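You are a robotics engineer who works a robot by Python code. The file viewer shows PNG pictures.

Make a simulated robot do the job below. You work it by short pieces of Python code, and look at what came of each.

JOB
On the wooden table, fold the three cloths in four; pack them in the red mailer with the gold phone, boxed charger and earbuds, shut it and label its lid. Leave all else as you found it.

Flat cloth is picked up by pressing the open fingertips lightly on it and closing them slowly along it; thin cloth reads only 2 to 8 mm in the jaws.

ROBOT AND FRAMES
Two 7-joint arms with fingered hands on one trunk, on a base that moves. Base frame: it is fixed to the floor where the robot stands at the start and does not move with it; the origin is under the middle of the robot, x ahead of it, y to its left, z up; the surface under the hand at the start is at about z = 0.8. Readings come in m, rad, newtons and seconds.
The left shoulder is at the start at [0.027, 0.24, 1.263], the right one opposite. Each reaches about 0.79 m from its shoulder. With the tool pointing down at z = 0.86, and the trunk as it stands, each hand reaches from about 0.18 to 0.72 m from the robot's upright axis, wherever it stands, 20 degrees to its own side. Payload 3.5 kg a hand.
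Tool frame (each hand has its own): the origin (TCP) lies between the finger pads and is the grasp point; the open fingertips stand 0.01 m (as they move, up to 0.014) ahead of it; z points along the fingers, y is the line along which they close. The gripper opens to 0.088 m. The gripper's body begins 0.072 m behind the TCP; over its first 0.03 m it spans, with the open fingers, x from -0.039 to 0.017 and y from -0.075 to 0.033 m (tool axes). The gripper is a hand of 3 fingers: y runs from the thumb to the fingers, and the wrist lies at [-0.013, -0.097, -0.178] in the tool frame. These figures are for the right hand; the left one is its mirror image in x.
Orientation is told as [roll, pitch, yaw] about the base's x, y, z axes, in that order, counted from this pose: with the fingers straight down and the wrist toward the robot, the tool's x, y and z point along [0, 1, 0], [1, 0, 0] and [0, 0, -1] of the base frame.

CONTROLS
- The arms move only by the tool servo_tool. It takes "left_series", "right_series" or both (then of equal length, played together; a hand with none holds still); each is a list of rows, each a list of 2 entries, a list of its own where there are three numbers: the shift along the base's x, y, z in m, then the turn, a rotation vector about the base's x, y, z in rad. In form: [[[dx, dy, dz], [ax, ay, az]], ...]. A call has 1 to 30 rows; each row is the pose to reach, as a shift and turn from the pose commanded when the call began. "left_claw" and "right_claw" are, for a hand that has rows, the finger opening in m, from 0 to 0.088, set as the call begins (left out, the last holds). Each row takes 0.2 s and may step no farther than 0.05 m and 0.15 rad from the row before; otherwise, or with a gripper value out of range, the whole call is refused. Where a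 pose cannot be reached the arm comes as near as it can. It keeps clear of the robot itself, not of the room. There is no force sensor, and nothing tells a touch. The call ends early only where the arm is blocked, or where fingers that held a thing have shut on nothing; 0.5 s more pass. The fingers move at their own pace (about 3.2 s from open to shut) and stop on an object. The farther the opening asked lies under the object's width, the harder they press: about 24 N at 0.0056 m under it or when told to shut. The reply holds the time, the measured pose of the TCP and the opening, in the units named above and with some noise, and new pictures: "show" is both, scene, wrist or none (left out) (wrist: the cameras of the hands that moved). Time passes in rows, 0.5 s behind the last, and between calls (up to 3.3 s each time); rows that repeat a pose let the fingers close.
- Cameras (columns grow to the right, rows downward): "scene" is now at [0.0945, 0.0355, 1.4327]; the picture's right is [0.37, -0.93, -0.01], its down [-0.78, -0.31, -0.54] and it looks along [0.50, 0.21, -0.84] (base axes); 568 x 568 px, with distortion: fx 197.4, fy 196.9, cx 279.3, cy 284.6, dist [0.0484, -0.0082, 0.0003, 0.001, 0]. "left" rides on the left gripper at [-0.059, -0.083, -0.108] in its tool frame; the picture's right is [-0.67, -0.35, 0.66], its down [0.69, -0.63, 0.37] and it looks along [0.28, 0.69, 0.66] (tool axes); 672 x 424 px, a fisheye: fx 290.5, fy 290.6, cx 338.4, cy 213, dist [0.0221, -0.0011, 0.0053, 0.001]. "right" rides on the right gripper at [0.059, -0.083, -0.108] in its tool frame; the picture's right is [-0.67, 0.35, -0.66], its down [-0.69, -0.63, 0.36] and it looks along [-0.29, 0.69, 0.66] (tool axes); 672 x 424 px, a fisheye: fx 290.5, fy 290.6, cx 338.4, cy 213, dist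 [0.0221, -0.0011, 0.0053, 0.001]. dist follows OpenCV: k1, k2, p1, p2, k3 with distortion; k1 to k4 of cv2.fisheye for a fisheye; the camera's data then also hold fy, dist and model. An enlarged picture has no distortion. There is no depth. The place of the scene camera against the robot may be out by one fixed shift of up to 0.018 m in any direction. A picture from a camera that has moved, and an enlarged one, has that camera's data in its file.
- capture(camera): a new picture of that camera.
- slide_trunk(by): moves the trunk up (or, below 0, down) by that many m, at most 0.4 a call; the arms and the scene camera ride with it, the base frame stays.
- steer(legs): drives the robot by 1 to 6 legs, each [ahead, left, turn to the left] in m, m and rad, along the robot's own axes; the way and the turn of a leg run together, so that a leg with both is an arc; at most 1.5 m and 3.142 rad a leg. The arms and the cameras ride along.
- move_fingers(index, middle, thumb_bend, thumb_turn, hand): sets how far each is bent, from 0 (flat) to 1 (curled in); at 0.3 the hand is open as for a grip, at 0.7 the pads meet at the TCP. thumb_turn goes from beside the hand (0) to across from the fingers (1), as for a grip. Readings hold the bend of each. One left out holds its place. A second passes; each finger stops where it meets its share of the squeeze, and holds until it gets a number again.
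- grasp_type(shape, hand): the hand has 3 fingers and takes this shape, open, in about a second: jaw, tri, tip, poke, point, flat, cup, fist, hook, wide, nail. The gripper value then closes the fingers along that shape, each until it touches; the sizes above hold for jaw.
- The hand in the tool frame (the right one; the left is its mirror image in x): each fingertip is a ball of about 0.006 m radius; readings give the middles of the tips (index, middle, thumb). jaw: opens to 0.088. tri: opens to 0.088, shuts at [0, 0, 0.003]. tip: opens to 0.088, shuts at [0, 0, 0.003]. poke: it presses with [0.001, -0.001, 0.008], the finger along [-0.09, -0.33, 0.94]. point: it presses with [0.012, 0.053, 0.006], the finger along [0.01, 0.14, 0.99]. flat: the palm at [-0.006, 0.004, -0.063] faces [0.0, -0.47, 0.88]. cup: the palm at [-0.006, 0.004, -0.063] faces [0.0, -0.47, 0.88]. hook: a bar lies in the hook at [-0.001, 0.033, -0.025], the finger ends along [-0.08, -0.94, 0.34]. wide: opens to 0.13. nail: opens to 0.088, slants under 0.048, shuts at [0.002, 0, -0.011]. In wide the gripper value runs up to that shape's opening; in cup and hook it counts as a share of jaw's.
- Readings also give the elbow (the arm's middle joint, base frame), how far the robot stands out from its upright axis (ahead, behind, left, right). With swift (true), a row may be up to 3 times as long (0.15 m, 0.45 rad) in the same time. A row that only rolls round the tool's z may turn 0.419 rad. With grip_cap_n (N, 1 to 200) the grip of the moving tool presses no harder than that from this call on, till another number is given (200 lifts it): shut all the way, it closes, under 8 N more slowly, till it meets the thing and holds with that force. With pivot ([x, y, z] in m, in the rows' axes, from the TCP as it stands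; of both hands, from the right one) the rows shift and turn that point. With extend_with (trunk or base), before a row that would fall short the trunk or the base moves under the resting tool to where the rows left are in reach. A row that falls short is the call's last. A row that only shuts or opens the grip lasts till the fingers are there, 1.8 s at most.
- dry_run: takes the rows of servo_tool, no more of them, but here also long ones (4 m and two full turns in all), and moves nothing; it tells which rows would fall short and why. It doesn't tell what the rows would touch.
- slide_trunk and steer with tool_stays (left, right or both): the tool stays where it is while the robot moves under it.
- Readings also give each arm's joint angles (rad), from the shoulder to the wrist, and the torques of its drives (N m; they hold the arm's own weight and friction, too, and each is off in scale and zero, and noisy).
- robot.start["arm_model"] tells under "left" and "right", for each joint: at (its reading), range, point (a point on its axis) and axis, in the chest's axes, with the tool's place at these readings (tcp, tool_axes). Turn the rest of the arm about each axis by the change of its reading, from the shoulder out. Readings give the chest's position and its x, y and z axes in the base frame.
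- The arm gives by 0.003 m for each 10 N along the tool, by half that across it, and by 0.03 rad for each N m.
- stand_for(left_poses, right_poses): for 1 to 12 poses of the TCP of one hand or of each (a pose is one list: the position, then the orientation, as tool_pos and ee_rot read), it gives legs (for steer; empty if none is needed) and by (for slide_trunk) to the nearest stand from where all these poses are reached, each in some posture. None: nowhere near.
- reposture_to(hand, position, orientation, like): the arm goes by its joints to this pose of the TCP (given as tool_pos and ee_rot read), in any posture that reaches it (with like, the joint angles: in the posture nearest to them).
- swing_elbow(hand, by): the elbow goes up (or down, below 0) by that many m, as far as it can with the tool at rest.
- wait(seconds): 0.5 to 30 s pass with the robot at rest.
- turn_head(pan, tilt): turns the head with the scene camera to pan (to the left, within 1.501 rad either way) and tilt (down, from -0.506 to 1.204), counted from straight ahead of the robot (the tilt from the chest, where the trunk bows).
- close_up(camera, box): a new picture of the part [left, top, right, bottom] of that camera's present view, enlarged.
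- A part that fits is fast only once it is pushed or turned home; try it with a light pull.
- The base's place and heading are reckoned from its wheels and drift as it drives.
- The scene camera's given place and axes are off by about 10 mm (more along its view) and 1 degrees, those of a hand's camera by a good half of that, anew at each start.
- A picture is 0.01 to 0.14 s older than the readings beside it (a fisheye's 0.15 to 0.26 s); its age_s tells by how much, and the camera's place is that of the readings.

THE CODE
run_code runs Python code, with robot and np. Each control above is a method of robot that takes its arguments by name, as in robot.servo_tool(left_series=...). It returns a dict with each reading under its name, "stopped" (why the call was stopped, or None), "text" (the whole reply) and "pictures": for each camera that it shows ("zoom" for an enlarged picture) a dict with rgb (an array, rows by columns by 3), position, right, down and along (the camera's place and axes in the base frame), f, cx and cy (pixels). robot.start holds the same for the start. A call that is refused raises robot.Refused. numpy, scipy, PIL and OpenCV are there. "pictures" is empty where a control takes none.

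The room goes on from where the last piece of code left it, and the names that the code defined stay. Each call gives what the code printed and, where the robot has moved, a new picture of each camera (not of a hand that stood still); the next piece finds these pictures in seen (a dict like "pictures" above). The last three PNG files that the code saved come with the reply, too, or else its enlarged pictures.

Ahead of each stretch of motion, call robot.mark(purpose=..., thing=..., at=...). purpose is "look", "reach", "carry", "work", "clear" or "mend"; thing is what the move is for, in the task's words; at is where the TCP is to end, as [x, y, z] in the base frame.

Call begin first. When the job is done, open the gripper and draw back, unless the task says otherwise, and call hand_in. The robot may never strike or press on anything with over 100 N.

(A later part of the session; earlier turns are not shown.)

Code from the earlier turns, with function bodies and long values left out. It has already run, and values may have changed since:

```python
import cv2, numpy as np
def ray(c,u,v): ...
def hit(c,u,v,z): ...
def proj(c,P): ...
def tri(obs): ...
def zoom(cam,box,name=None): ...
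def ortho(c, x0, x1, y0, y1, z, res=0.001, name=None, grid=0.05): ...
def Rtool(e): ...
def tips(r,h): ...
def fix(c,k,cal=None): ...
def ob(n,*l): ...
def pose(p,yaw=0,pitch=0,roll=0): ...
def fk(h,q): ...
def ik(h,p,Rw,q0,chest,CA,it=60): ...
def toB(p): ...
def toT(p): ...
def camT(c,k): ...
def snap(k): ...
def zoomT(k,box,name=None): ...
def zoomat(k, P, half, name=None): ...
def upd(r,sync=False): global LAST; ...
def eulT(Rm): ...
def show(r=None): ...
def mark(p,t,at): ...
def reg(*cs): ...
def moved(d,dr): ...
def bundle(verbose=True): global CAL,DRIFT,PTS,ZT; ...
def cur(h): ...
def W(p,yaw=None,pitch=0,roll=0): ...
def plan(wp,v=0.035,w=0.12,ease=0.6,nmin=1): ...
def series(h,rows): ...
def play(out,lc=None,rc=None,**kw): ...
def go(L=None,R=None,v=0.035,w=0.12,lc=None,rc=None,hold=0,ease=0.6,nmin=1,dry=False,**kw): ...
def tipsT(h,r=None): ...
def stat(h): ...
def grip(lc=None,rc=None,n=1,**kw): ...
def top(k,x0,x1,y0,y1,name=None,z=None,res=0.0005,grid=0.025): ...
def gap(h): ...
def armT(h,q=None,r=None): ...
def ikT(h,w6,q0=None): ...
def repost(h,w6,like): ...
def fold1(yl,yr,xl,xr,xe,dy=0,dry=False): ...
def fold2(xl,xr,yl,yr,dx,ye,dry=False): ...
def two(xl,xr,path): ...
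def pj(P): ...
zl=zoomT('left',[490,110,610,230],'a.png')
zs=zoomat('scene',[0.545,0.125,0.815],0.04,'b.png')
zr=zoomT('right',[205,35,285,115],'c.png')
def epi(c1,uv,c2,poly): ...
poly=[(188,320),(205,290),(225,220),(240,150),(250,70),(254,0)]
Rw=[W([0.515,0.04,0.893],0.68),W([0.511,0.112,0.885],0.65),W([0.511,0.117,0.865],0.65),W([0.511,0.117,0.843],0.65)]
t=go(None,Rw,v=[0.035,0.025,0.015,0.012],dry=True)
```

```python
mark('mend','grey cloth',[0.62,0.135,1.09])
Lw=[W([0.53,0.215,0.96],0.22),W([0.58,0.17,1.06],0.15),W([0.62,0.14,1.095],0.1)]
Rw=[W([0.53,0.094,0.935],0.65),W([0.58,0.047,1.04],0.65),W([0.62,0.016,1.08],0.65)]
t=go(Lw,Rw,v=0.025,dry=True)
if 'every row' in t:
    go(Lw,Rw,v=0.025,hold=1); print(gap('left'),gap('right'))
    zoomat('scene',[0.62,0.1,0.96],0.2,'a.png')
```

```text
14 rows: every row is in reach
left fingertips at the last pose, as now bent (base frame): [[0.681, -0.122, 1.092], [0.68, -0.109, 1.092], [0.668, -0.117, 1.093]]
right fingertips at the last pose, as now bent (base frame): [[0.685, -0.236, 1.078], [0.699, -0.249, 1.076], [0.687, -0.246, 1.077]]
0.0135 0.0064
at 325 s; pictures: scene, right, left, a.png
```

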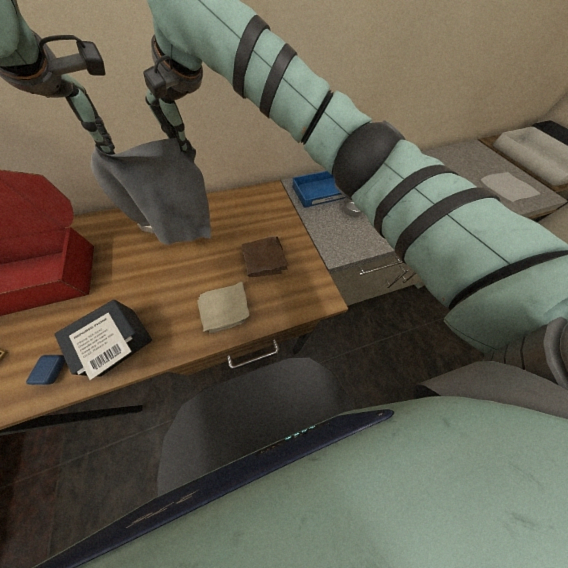

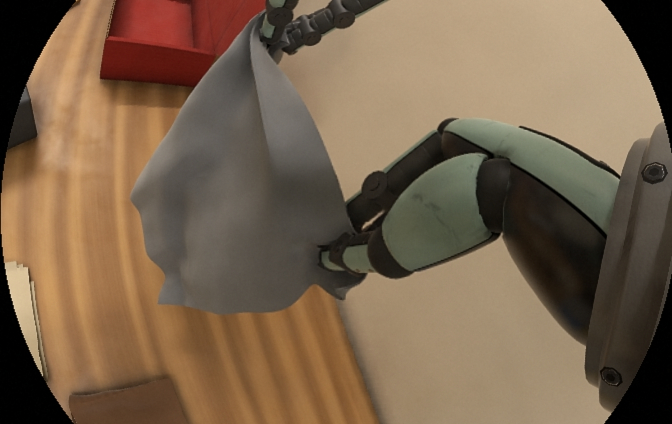

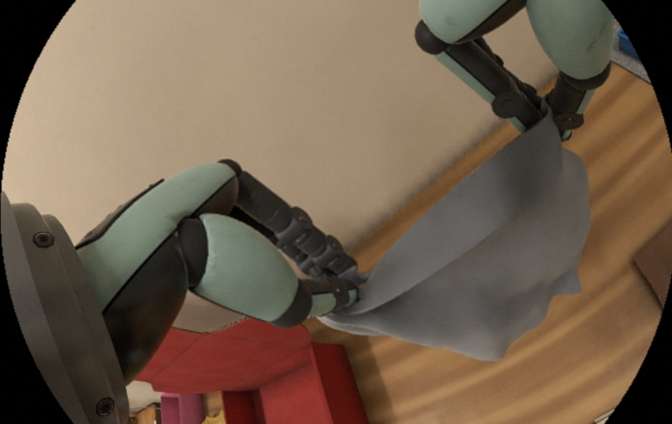

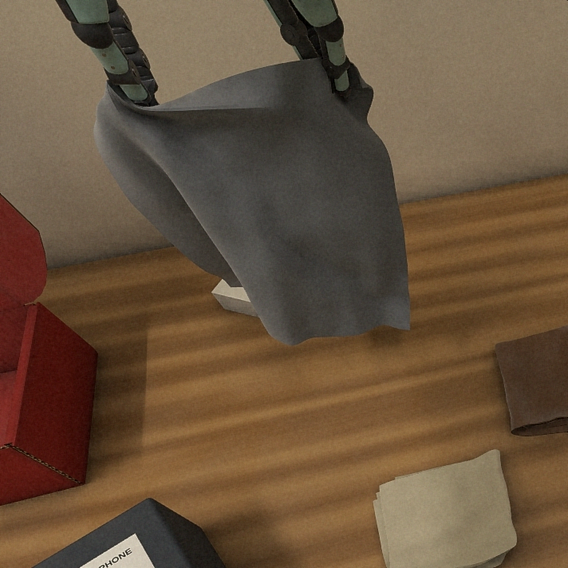

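```python
for yl_,yr_ in ((1.57,1.2),(1.3,1.0),(1.0,0.8)):
    t=go([W([0.62,0.14,1.095],yl_)],[W([0.60,0.017,1.07],yr_)],dry=True)
    q=np.array(LAST['left_joint angles'])
    for y in np.linspace(0.1,yl_,6):
        o=ikT('left',W([0.62,0.14,1.095],y),q); q=o[0] if isinstance(o,tuple) else o
    print(np.round(q,2),np.round(armT('left',q)[3],3),np.round(armT('left',q)[5],3))
show()
zl=zoomT('left',[290,200,440,350],'a.png')
zr=zoomT('right',[200,0,360,160],'b.png')
```

```text
15 rows: every row is in reach
left fingertips at the last pose, as now bent (base frame): [[0.684, -0.116, 1.092], [0.671, -0.116, 1.092], [0.678, -0.128, 1.092]]
right fingertips at the last pose, as now bent (base frame): [[0.663, -0.241, 1.068], [0.682, -0.245, 1.066], [0.671, -0.249, 1.067]]
[ 2.    0.28 -1.89  0.49  2.59 -2.38  2.93] [0.35  0.171 1.26 ] [0.607 0.043 1.273]
12 rows: every row is in reach
left fingertips at the last pose, as now bent (base frame): [[0.685, -0.117, 1.092], [0.672, -0.114, 1.092], [0.676, -0.128, 1.092]]
right fingertips at the last pose, as now bent (base frame): [[0.663, -0.24, 1.068], [0.681, -0.247, 1.066], [0.669, -0.248, 1.067]]
[ 2.03  0.46 -1.81  0.86  2.34 -2.17  2.75] [0.35  0.22  1.287] [0.582 0.05  1.273]
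9 rows: every row is in reach
left fingertips at the last pose, as now bent (base frame): [[0.684, -0.118, 1.092], [0.673, -0.112, 1.092], [0.673, -0.126, 1.092]]
right fingertips at the last pose, as now bent (base frame): [[0.664, -0.238, 1.068], [0.68, -0.248, 1.066], [0.668, -0.248, 1.067]]
[ 2.01  0.6  -1.72  1.11  2.11 -1.99  2.52] [0.347 0.261 1.295] [0.557 0.065 1.273]
t 324.4 stopped None chest [0.0034 0.0096 1.1707]
left T [0.6202 0.1388 1.0953] cmd [0.62  0.14  1.095] eul [-0.002  0.     0.101] w 0.0 elbow [0.329 0.359 1.27 ] 
   q [1.831, 0.897, -1.431, 1.468, 1.7, -1.494, 1.583] tau [13.02, 6.31, 4.62, -2.09, -0.58, -0.43, -0.18]
right T [0.6206 0.0158 1.0803] cmd [0.62  0.016 1.08 ] eul [-0.004  0.002  0.653] w 0.0 elbow [ 0.359 -0.241  1.151] 
   q [1.494, 0.407, -0.684, 1.155, 1.515, -1.646, 0.71] tau [11.01, 5.21, 4.78, 0.77, -0.34, -0.05, -0.25]
at 328 s; pictures: scene, a.png, b.png
```

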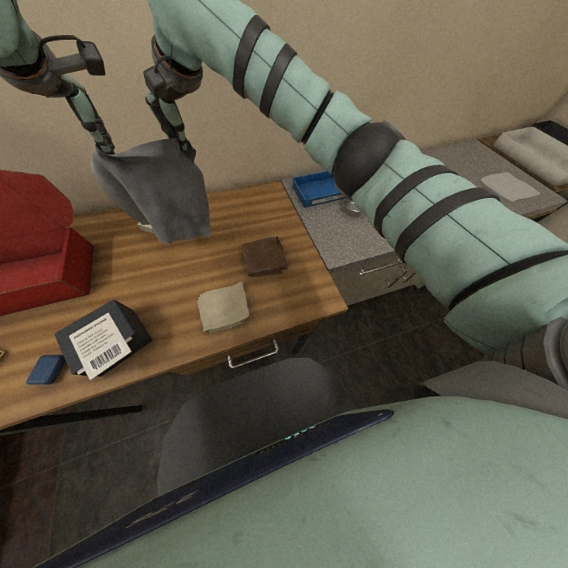

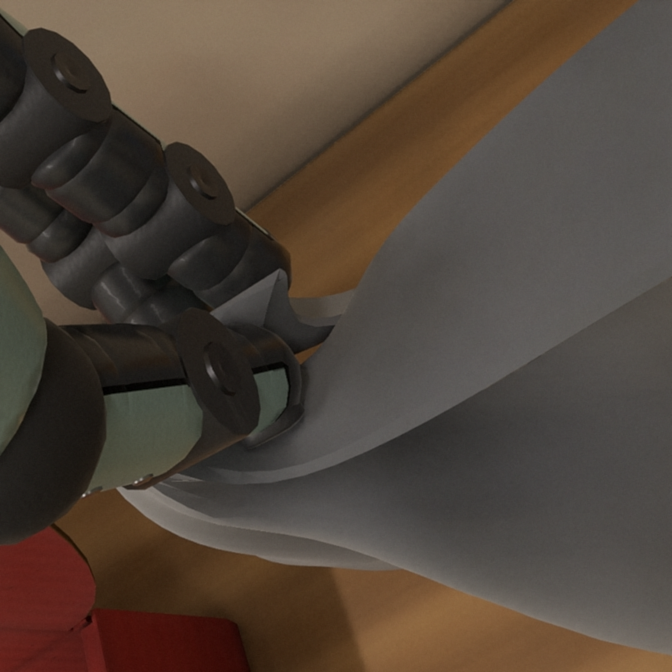

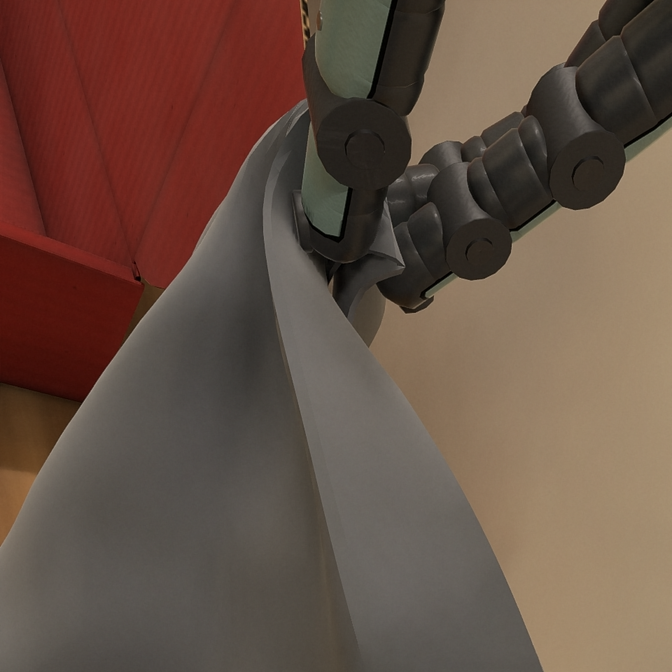

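```python
go([W([0.62,0.14,1.095],1.3)],[W([0.60,0.017,1.07],1.0)],w=0.1,hold=1); print(gap('left'),gap('right'))
zoomat('scene',[0.62,0.1,0.96],0.2,'a.png'); show()
```

```text
0.0126 0.0064
t 331.7 stopped None chest [0.0036 0.009  1.1707]
left T [0.6198 0.1401 1.0947] cmd [0.62  0.14  1.095] eul [0.    0.002 1.3  ] w 0.0 elbow [0.346 0.221 1.29 ] 
   q [2.037, 0.464, -1.813, 0.874, 2.354, -2.171, 2.763] tau [15.12, 5.31, 2.72, -3.56, -0.27, -0.34, -0.11]
right T [0.6001 0.017  1.0698] cmd [0.6   0.017 1.07 ] eul [0.    0.005 0.995] w 0.0 elbow [ 0.358 -0.247  1.137] 
   q [1.443, 0.405, -0.62, 1.155, 1.691, -1.667, 0.351] tau [10.79, 3.88, 4.56, 1.93, -0.02, 0.3, -0.13]
at 332 s; pictures: scene, right, left, a.png
```

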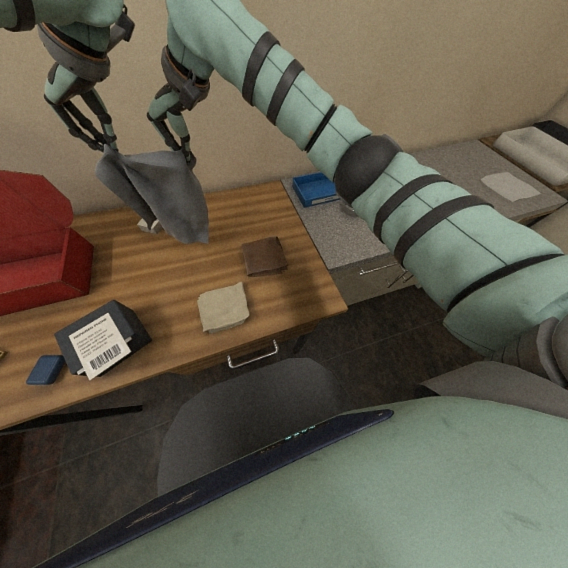

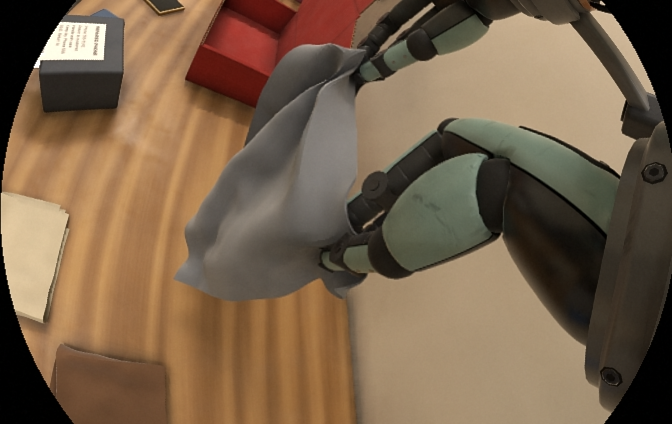

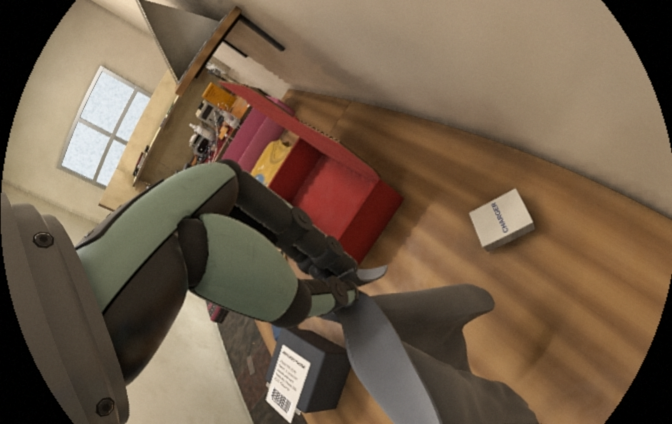

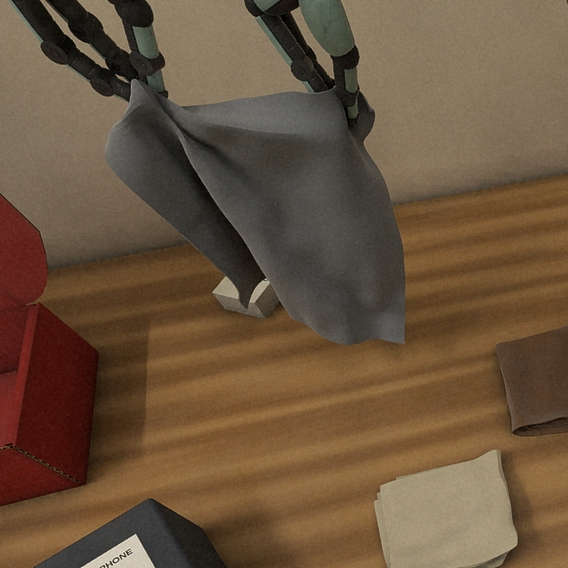

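```python
mark('mend','grey cloth',[0.455,0.125,0.825])
Lw=[W([0.625,0.155,1.055],1.2),W([0.59,0.15,1.005],1.1),W([0.535,0.14,0.935],1.05),W([0.485,0.133,0.87],1.0),W([0.457,0.13,0.828],1.0)]
Rw=[W([0.615,0.031,1.04],0.9),W([0.585,0.026,0.995],0.8),W([0.533,0.015,0.93],0.75),W([0.485,0.008,0.868],0.7),W([0.457,0.005,0.828],0.7)]
t=go(Lw,Rw,v=0.022,dry=True)
if 'every row' in t:
    go(Lw,Rw,v=0.02); print(gap('left'),gap('right'))
    top('scene',0.40,0.75,-0.08,0.32,'a.png')
```

```text
18 rows: left hand would fall short: row 18 (row 18: joint 3, 7 at its end (1 is at the shoulder); short by 0.01 m and 0.017 rad; another posture of the arm reaches the last pose; with extend_with the robot looks for a place from which the rows are in reach)
left fingertips at the last pose, as now bent (base frame): [[0.523, -0.145, 0.825], [0.512, -0.138, 0.825], [0.511, -0.152, 0.826]]
right fingertips at the last pose, as now bent (base frame): [[0.523, -0.263, 0.826], [0.538, -0.275, 0.824], [0.526, -0.273, 0.825]]
at 332 s; pictures: scene
```

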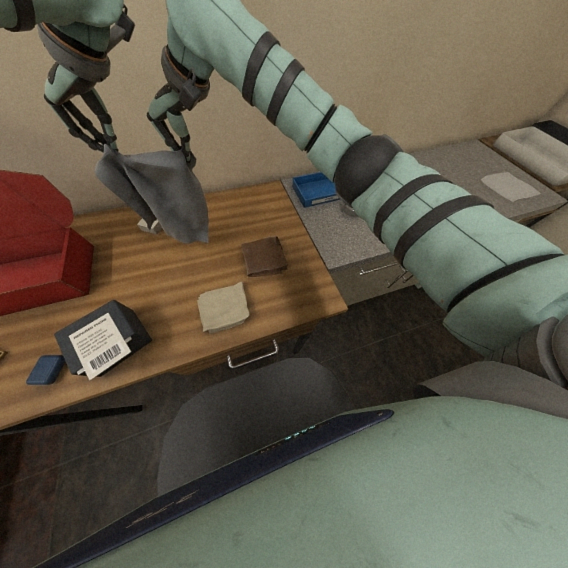

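```python
Lw=[W([0.625,0.155,1.055],1.15),W([0.59,0.15,1.005],1.0),W([0.535,0.14,0.935],0.85),W([0.485,0.133,0.87],0.72),W([0.457,0.13,0.828],0.65)]
Rw=[W([0.615,0.031,1.04],0.95),W([0.585,0.026,0.995],0.9),W([0.533,0.015,0.93],0.85),W([0.485,0.008,0.868],0.8),W([0.457,0.005,0.828],0.8)]
t=go(Lw,Rw,v=0.022,dry=True)
if 'every row' in t:
    go(Lw,Rw,v=0.02); print(gap('left'),gap('right'))
    top('scene',0.40,0.75,-0.08,0.32,'a.png'); show()
```

```text
18 rows: every row is in reach
left fingertips at the last pose, as now bent (base frame): [[0.522, -0.147, 0.825], [0.514, -0.136, 0.825], [0.509, -0.149, 0.826]]
right fingertips at the last pose, as now bent (base frame): [[0.523, -0.264, 0.826], [0.539, -0.274, 0.824], [0.527, -0.274, 0.825]]
0.0126 0.0064
t 338.0 stopped None chest [0.0024 0.0088 1.1707]
left T [0.4566 0.13   0.8279] cmd [0.457 0.13  0.828] eul [0.002 0.004 0.656] w 0.0 elbow [0.357 0.308 1.186] 
   q [1.651, 0.634, -1.944, 1.894, 1.431, -1.682, 3.005] tau [11.65, 4.25, 3.19, 0.02, -0.05, -0.57, -0.1]
right T [0.4564 0.0049 0.8285] cmd [0.457 0.005 0.828] eul [-0.002  0.     0.801] w 0.0 elbow [ 0.256 -0.322  0.968] 
   q [0.791, 0.483, -0.871, 1.799, 1.014, -1.386, 0.749] tau [7.85, 1.88, 4.45, 2.52, -0.25, 0.1, -0.17]
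at 338 s; pictures: scene, right, left, a.png
```

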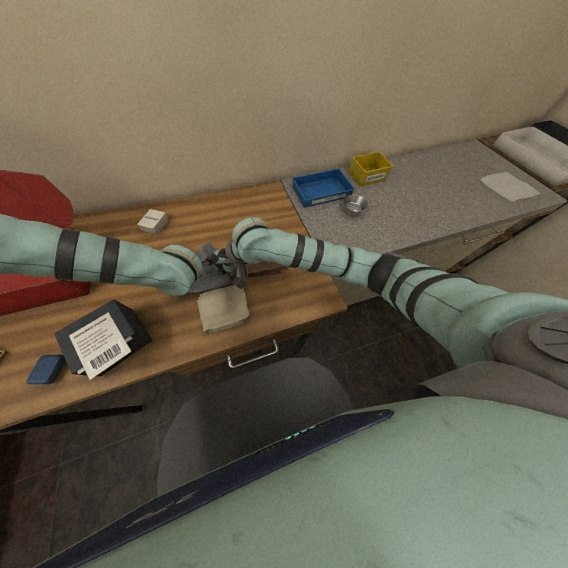

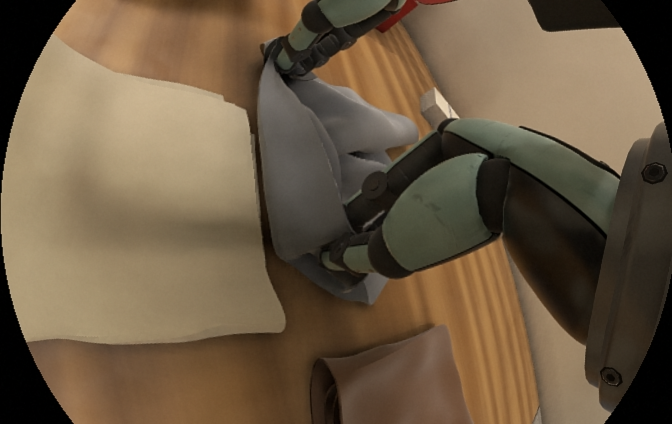

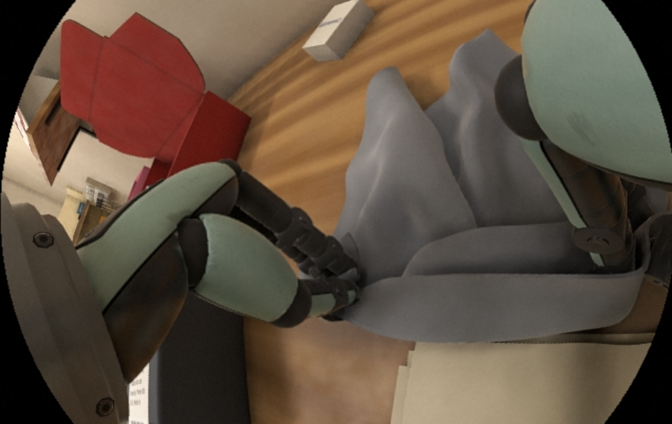

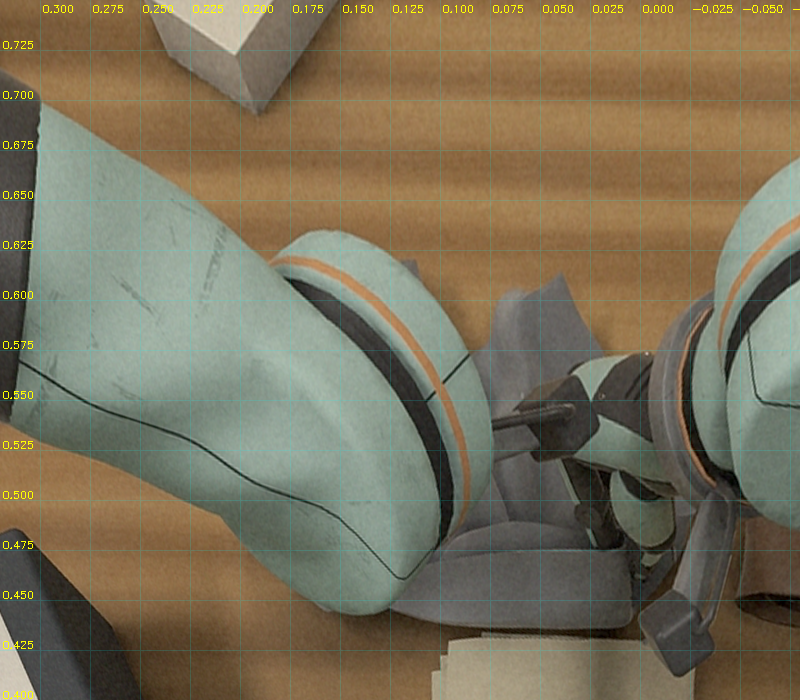

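```python
mark('mend','grey cloth',[0.48,0.2,0.89])
grip(lc=0.03,n=2)
go([W([0.459,0.134,0.86],0.6),W([0.485,0.2,0.895],0.1)],v=[0.015,0.025]); print(gap('right'))
top('scene',0.40,0.70,-0.08,0.26,'a.png',res=0.0004)
zl=zoomT('left',[330,90,660,420],'b.png')
zr=zoomT('right',[230,20,430,220],'c.png')
```

```text
0.0064
at 342 s; pictures: scene, left, a.png, b.png, c.png
```

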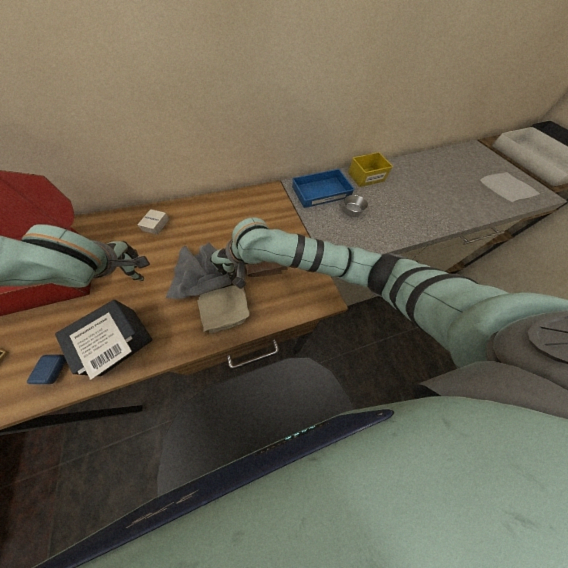

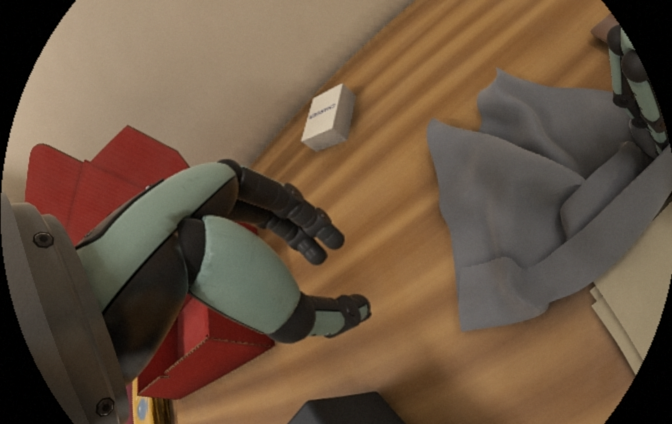

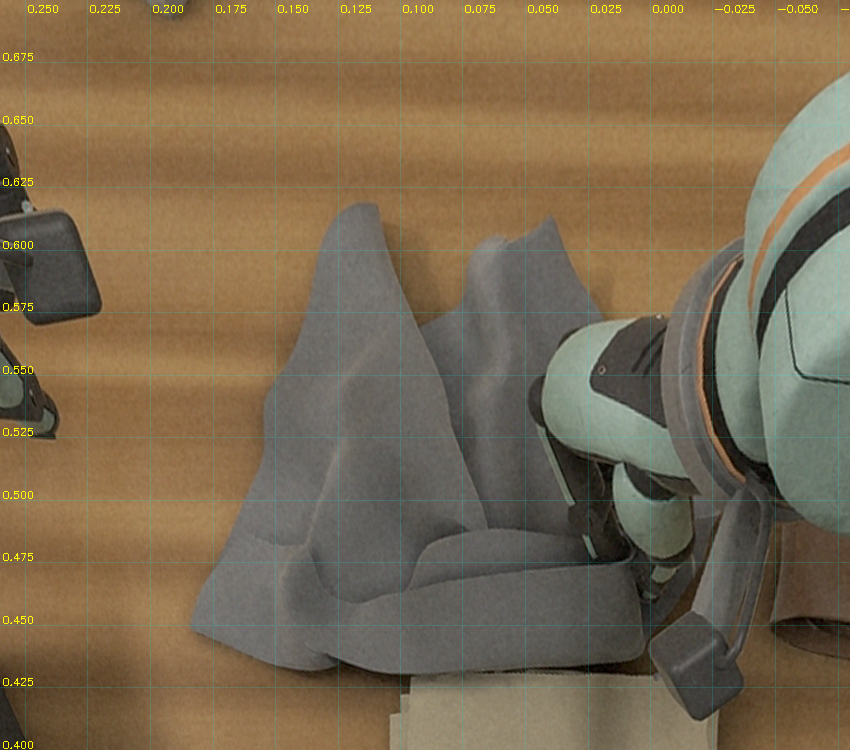

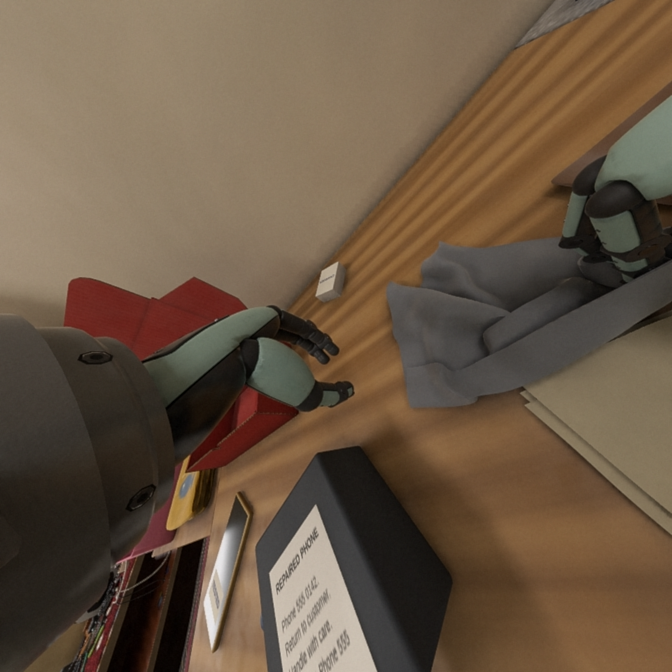

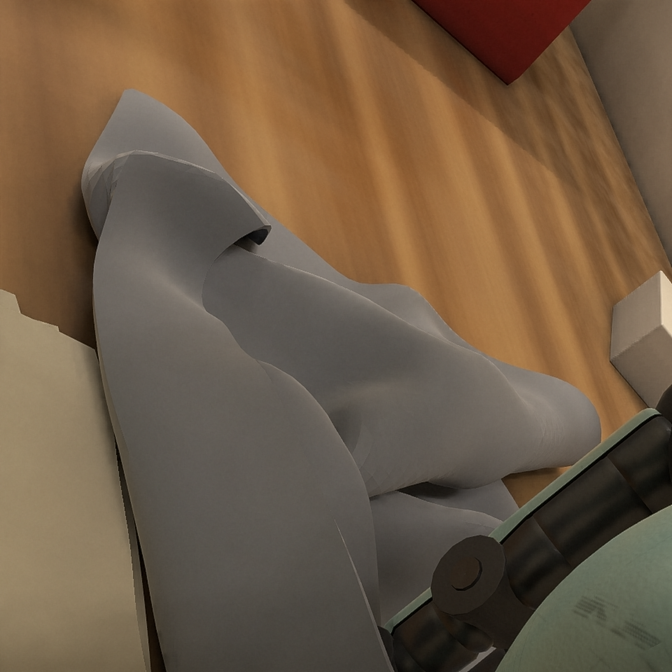

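```python
zl=zoomT('left',[440,235,560,345],'a.png')
zs=zoomat('scene',[0.465,0.155,0.815],0.04,'b.png')
zr=zoomT('right',[240,35,330,125],'c.png')
```

```text
at 342 s; pictures: a.png, b.png, c.png
```

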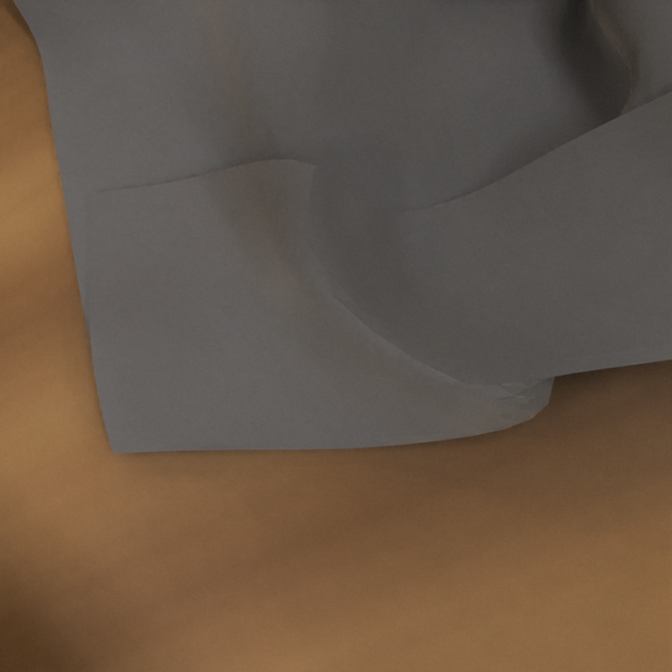

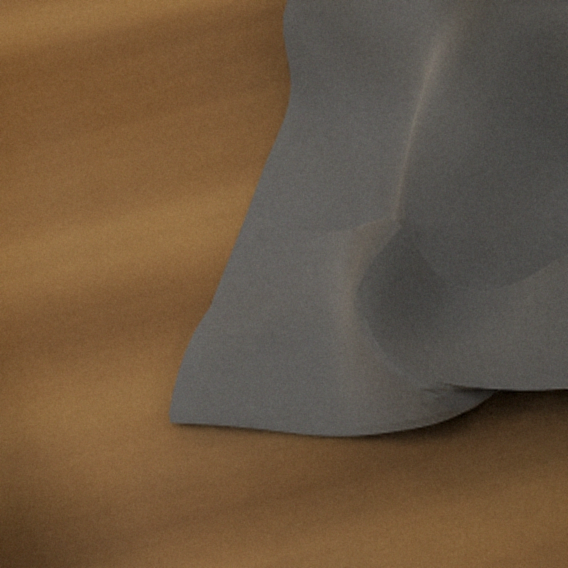

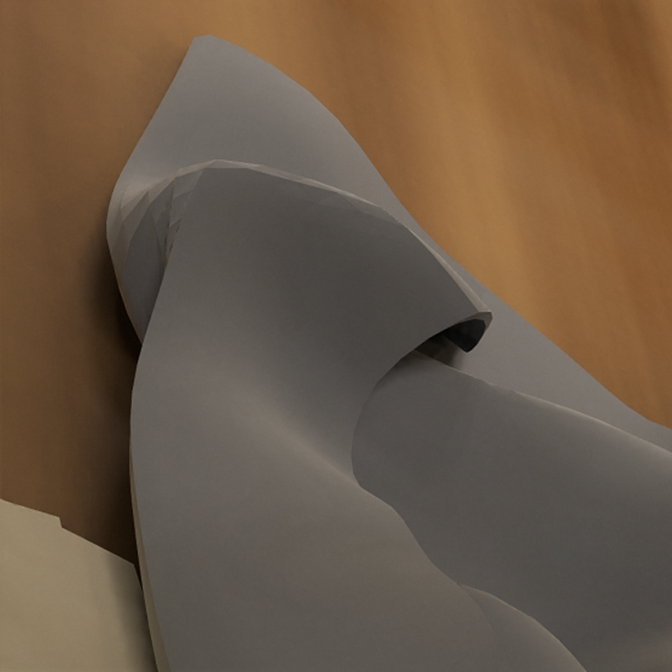

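```python
print(tri([(zl,315,165),(zs,400,222),(zr,491,316)]))
print(tri([(zl,113,452),(zs,171,422),(zr,205,37)]))
print(tri([(zl,80,193),(zs,250,233)]))
print(tri([(zl,520,388),(zs,450,387),(zr,205,165)]))
```

```text
(array([0.4658, 0.1293, 0.8236]), [0.0008555633693788401, 0.0006181656912983513, 0.0012575130926947766])
(array([0.4482, 0.1833, 0.8032]), [0.0008496645282567262, 0.0007561801236970057, 0.0015734464202461862])
(array([0.4875, 0.1648, 0.8017]), [0.0009784328896418617, 0.0009784328896418639])
(array([0.4294, 0.1271, 0.8235]), [0.001386972035343981, 0.003262358172250159, 0.002521189574927058])
at 342 s; pictures: none, as the robot has not moved
```

```python
mark('mend','grey cloth',[0.56,0.06,1.13])
Rw=[W([0.475,0.03,0.91],0.6),W([0.53,0.06,1.03],0.3),W([0.56,0.06,1.135],0.1)]
Lw=[W([0.5,0.25,0.92],0.0),W([0.53,0.275,0.95],-0.1),W([0.55,0.28,0.97],-0.15)]
t=go(Lw,Rw,v=0.028,dry=True)
if 'every row' in t:
    go(Lw,Rw,v=0.026,hold=2); print(gap('right'))
    zs=zoomat('scene',[0.56,0.06,0.97],0.19,'a.png')
```

```text
14 rows: every row is in reach
left fingertips at the last pose, as now bent (base frame): [[0.617, 0.009, 0.966], [0.618, 0.024, 0.967], [0.574, 0.017, 0.968]]
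right fingertips at the last pose, as now bent (base frame): [[0.624, -0.195, 1.133], [0.63, -0.213, 1.131], [0.621, -0.205, 1.132]]
0.0054
at 347 s; pictures: scene, right, left, a.png
```

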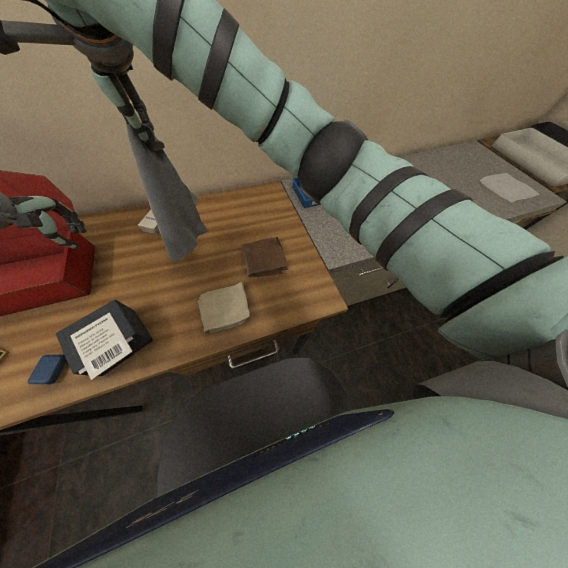

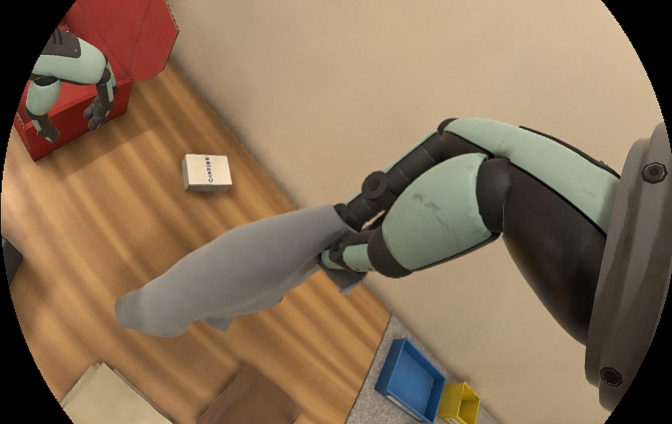

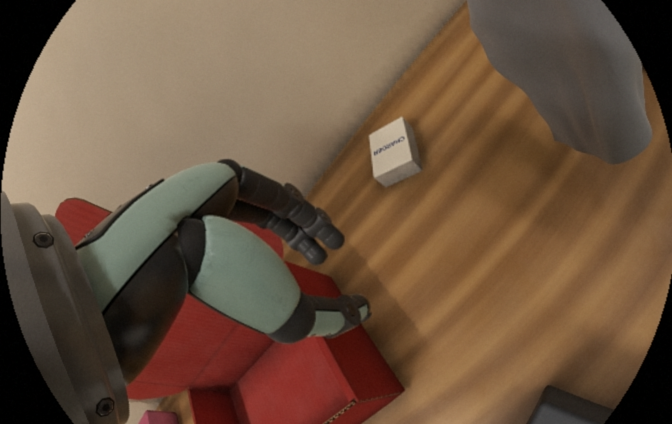

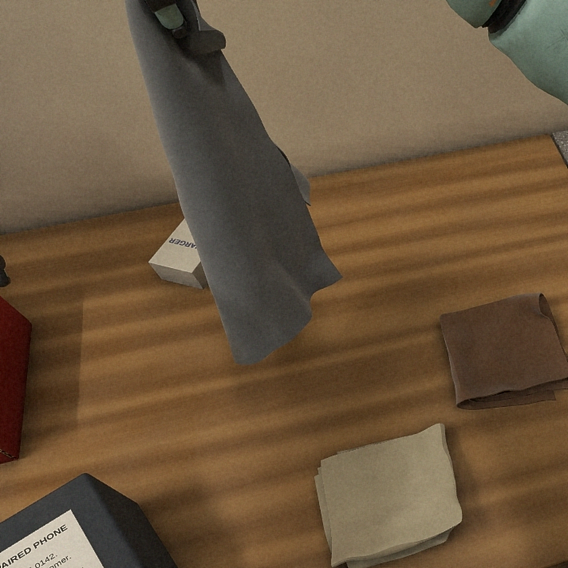

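```python
zr=zoomT('right',[100,190,330,400],'a.png')
zs=zoomT('scene',[145,175,235,270],'b.png')
zl=zoomT('left',[460,0,660,180],'c.png')
show()
```

```text
t 346.8 stopped None chest [0.0024 0.0106 1.1721]
left T [0.5503 0.28   0.97  ] cmd [0.55 0.28 0.97] eul [-0.003  0.004 -0.145] w 0.0302 elbow [0.248 0.463 1.278] 
   q [1.845, 1.326, -1.969, 1.852, 1.37, -0.737, 1.236] tau [11.19, 3.03, 4.87, -1.67, -0.13, 0.0, -0.07]
right T [0.5602 0.0616 1.1349] cmd [0.56  0.06  1.135] eul [-0.002  0.     0.101] w 0.0 elbow [ 0.357 -0.182  1.162] 
   q [1.571, 0.222, -0.611, 1.33, 1.456, -2.29, 1.719] tau [10.03, 3.86, 4.56, 1.42, -0.18, 0.05, -0.06]
at 350 s; pictures: a.png, b.png, c.png
```

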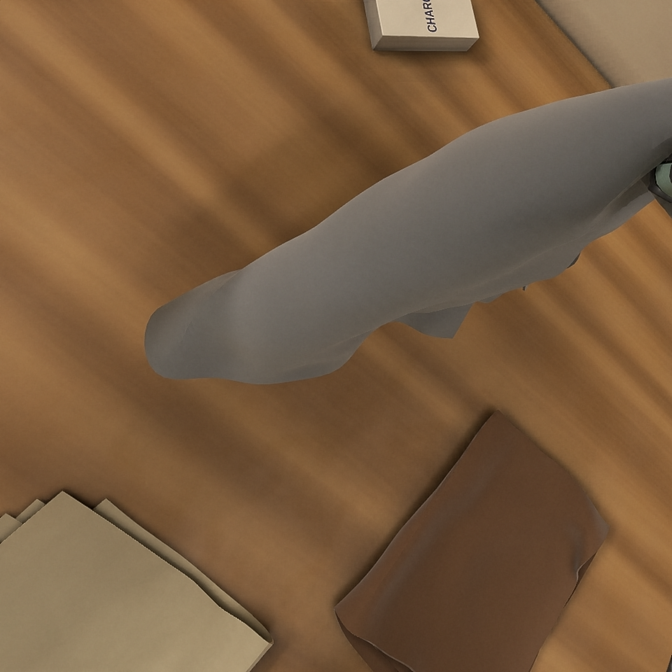

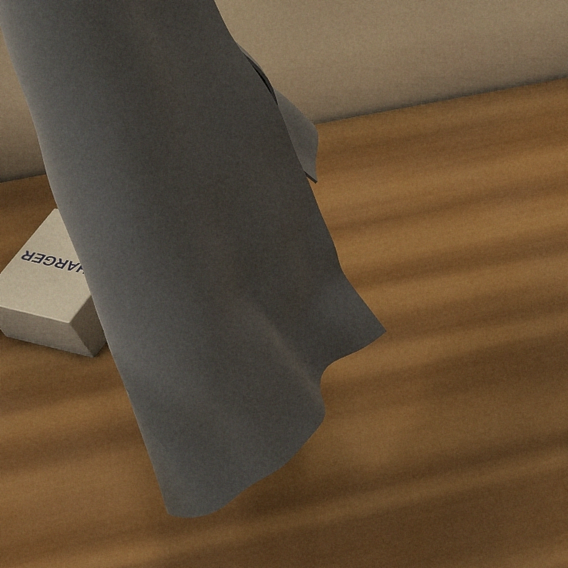

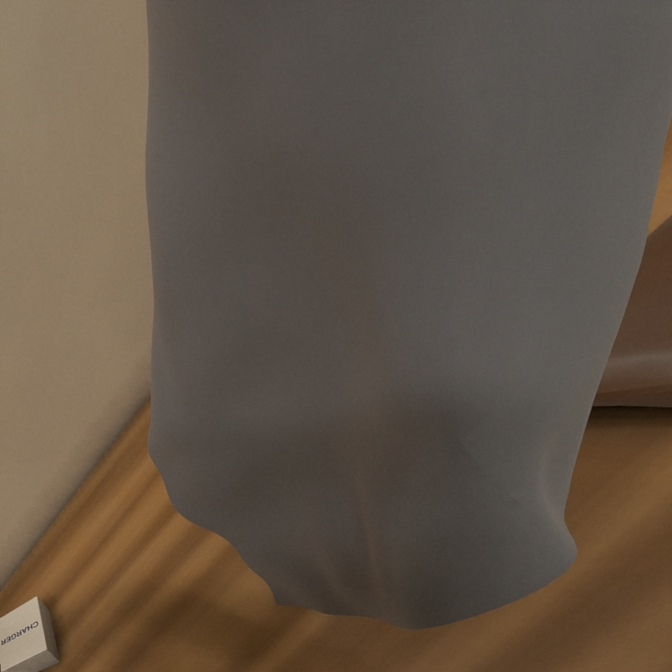

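```python
print(tri([(zs,385,332),(zr,453,337)]))
print(tri([(zs,316,182),(zr,524,290)]))
print(tri([(zs,316,182),(zr,487,304)]))
print(tri([(zs,318,125),(zr,575,262)]))
print(tri([(zs,323,372),(zr,397,321)]))
print(tri([(zs,170,514),(zl,577,553)]))
print(epi(zs,(342,268),zr,[(453,337),(473,303)]))
```

```text
(array([0.553 , 0.0232, 0.9099]), [7.838465610152009e-05, 7.838465610152481e-05])
(array([0.5685, 0.0284, 0.9806]), [0.000130179388036712, 0.00013017938803674538])
(array([0.5545, 0.0331, 0.9872]), [0.0071004891973379235, 0.007100489197338021])
(array([0.5899, 0.0206, 0.9907]), [0.0010978461790011153, 0.0010978461790011568])
(array([0.5419, 0.052 , 0.9066]), [0.0016294826686506741, 0.0016294826686507101])
(array([0.473 , 0.1155, 0.9245]), [0.00456248751880086, 0.0045624875188007815])
(array([0.5632, 0.0324, 0.9398]), 0.0013, array([473., 303.]))
at 350 s; pictures: none, as the robot has not moved
```

```python
Rw=[W([0.53,0.04,1.135],1.2),W([0.495,0.02,1.135],2.4)]
Lw=[W([0.53,0.27,0.95],-0.05,roll=-0.35),W([0.51,0.235,0.93],0.0,roll=-0.7)]
print(Rtool([-0.7,0,0])[:,2])
t=go(Lw,Rw,w=0.13,dry=True)
q=np.array(LAST['left_joint angles'])
for w_ in Lw:
    o=ikT('left',w_,q); q=o[0] if isinstance(o,tuple) else o
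    A=armT('left',q); print(np.round(q,2),'elb',np.round(A[3],3),'wr',np.round(A[5],3))
```

```text
[ 0.     -0.6442 -0.7648]
21 rows: every row is in reach
left fingertips at the last pose, as now bent (base frame): [[0.582, -0.038, 0.93], [0.581, -0.026, 0.921], [0.539, -0.037, 0.928]]
right fingertips at the last pose, as now bent (base frame): [[0.563, -0.256, 1.133], [0.573, -0.24, 1.131], [0.572, -0.252, 1.132]]
[ 1.7   1.42 -1.93  1.87  1.37 -0.42  1.24] elb [0.229 0.487 1.255] wr [0.437 0.347 1.113]
[ 1.39  1.44 -1.72  1.9   1.23 -0.11  1.35] elb [0.217 0.503 1.212] wr [0.413 0.359 1.058]
at 350 s; pictures: scene
```

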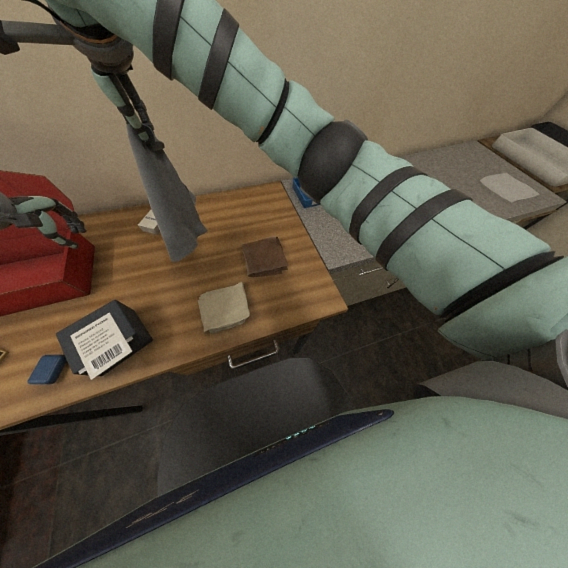

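```python
mark('mend','grey cloth',[0.495,0.02,1.135])
Lw=[W([0.53,0.255,0.96],-0.05,roll=-0.25),W([0.51,0.22,0.945],0.0,roll=-0.45)]
go(Lw,Rw,w=0.13,hold=3); print(gap('right'))
zs=zoomat('scene',[0.49,0.04,0.95],0.1,'a.png')
zl=zoomat('left',[0.49,0.04,0.94],0.06,'b.png')
zr=zoomat('right',[0.49,0.04,0.94],0.08,'c.png')
```

```text
0.0057
at 355 s; pictures: scene, right, left, a.png, b.png, c.png
```

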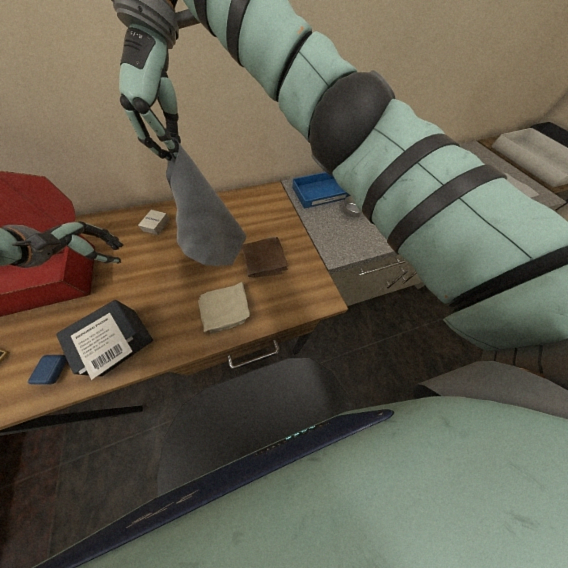

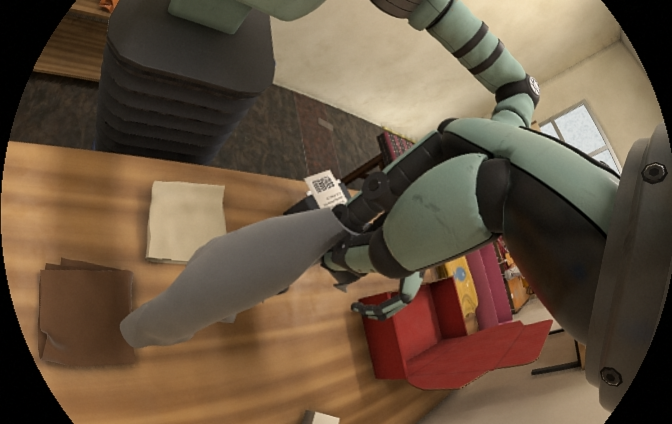

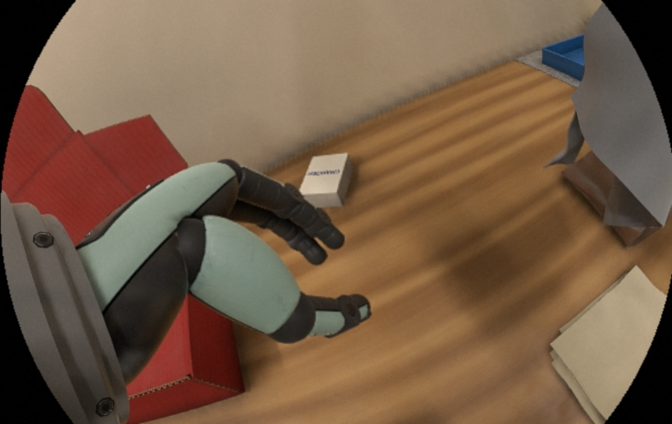

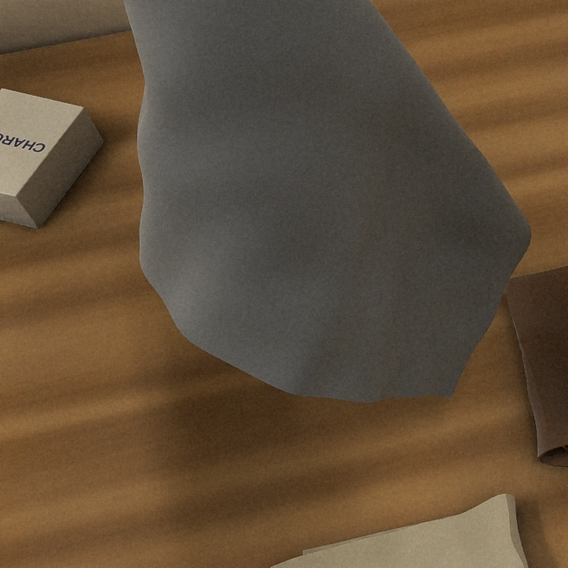

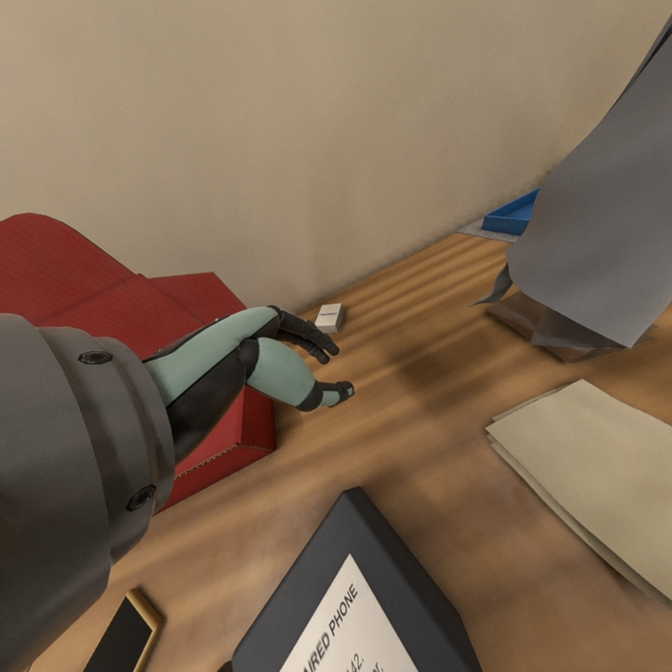

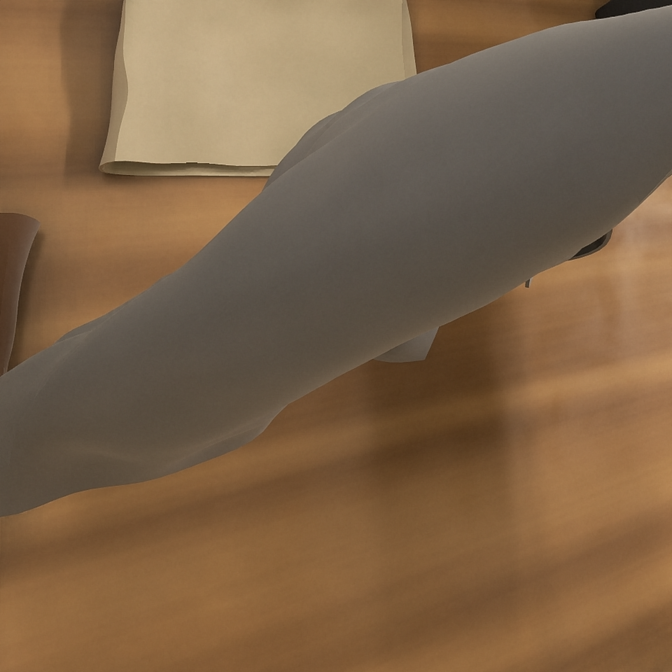

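```python
zl=zoomT('left',[510,60,640,190],'a.png')
zr2=zoomT('right',[195,270,295,345],'b.png')
cl=snap('left')
print(tri([(cl,545,167),(zr,425,360)]))
```

```text
(array([0.5235, 0.0517, 0.9115]), [0.00032041881169330854, 0.00032041881169340015])
at 355 s; pictures: a.png, b.png
```

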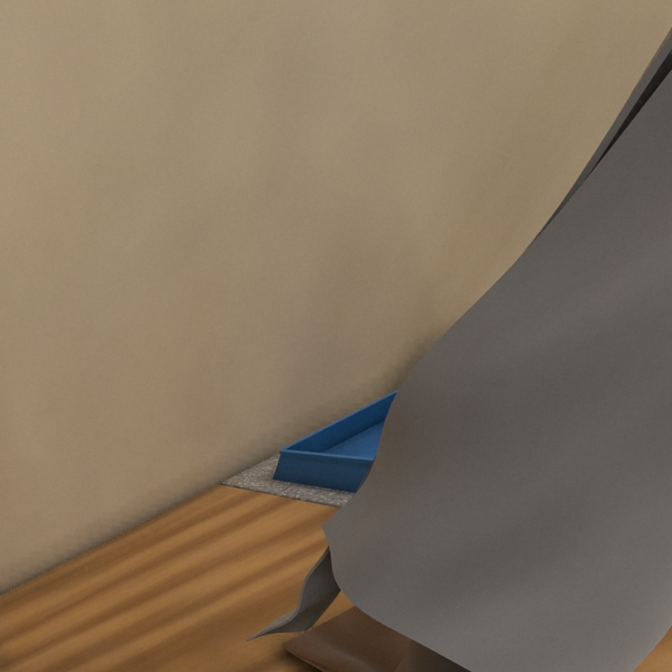

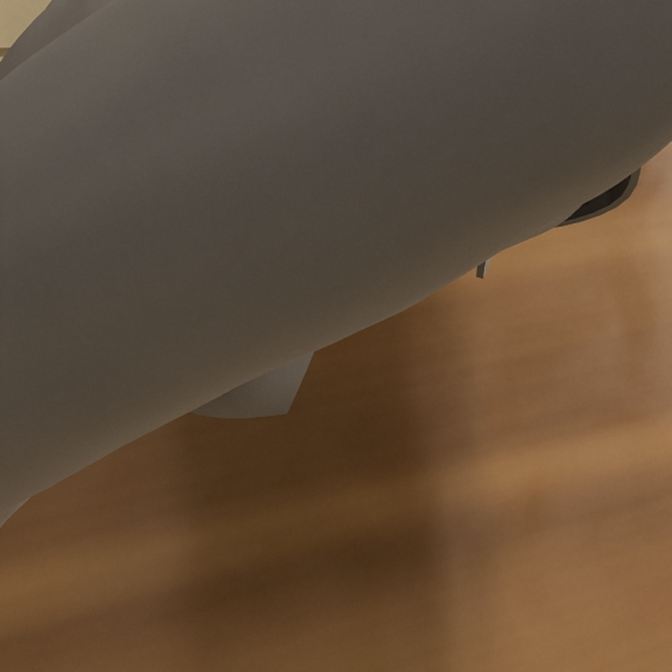

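```python
zs=zoomT('scene',[155,165,225,265],'c.png')
print('c3',tri([(zl,323,527),(zr2,483,277)]))
edge=[(323,527),(358,490),(380,445),(400,385),(440,338),(510,268),(560,205),(610,140),(668,55)]
for uv in [(560,225),(600,214),(630,195),(641,170)]: print(uv,epi(zr2,uv,zl,edge))
for P in ([0.5235,0.0517,0.9115],): print(proj(zs,[P]))
print('bottom corner',tri([(cl,662,229),(zoomat('scene',[0.49,0.04,0.95],0.1),455,396)]))
```

```text
c3 (array([0.51  , 0.0588, 0.9798]), [0.0005978086370502968, 0.0005978086370505115])
(560, 225) (array([0.5041, 0.0678, 0.9901]), 0.0, array([336., 513.]))
(600, 214) (array([0.5053, 0.062 , 1.0121]), 0.0, array([386., 426.]))
(630, 195) (array([0.5033, 0.0663, 1.0144]), 0.0, array([387., 423.]))
(641, 170) (array([0.4977, 0.081 , 0.9961]), 0.0, array([332., 517.]))
[[328.1662 430.8013]]
bottom corner (array([ 0.4324, -0.0135,  0.8902]), [0.0062041465923806886, 0.006204146592380403])
at 355 s; pictures: c.png
```

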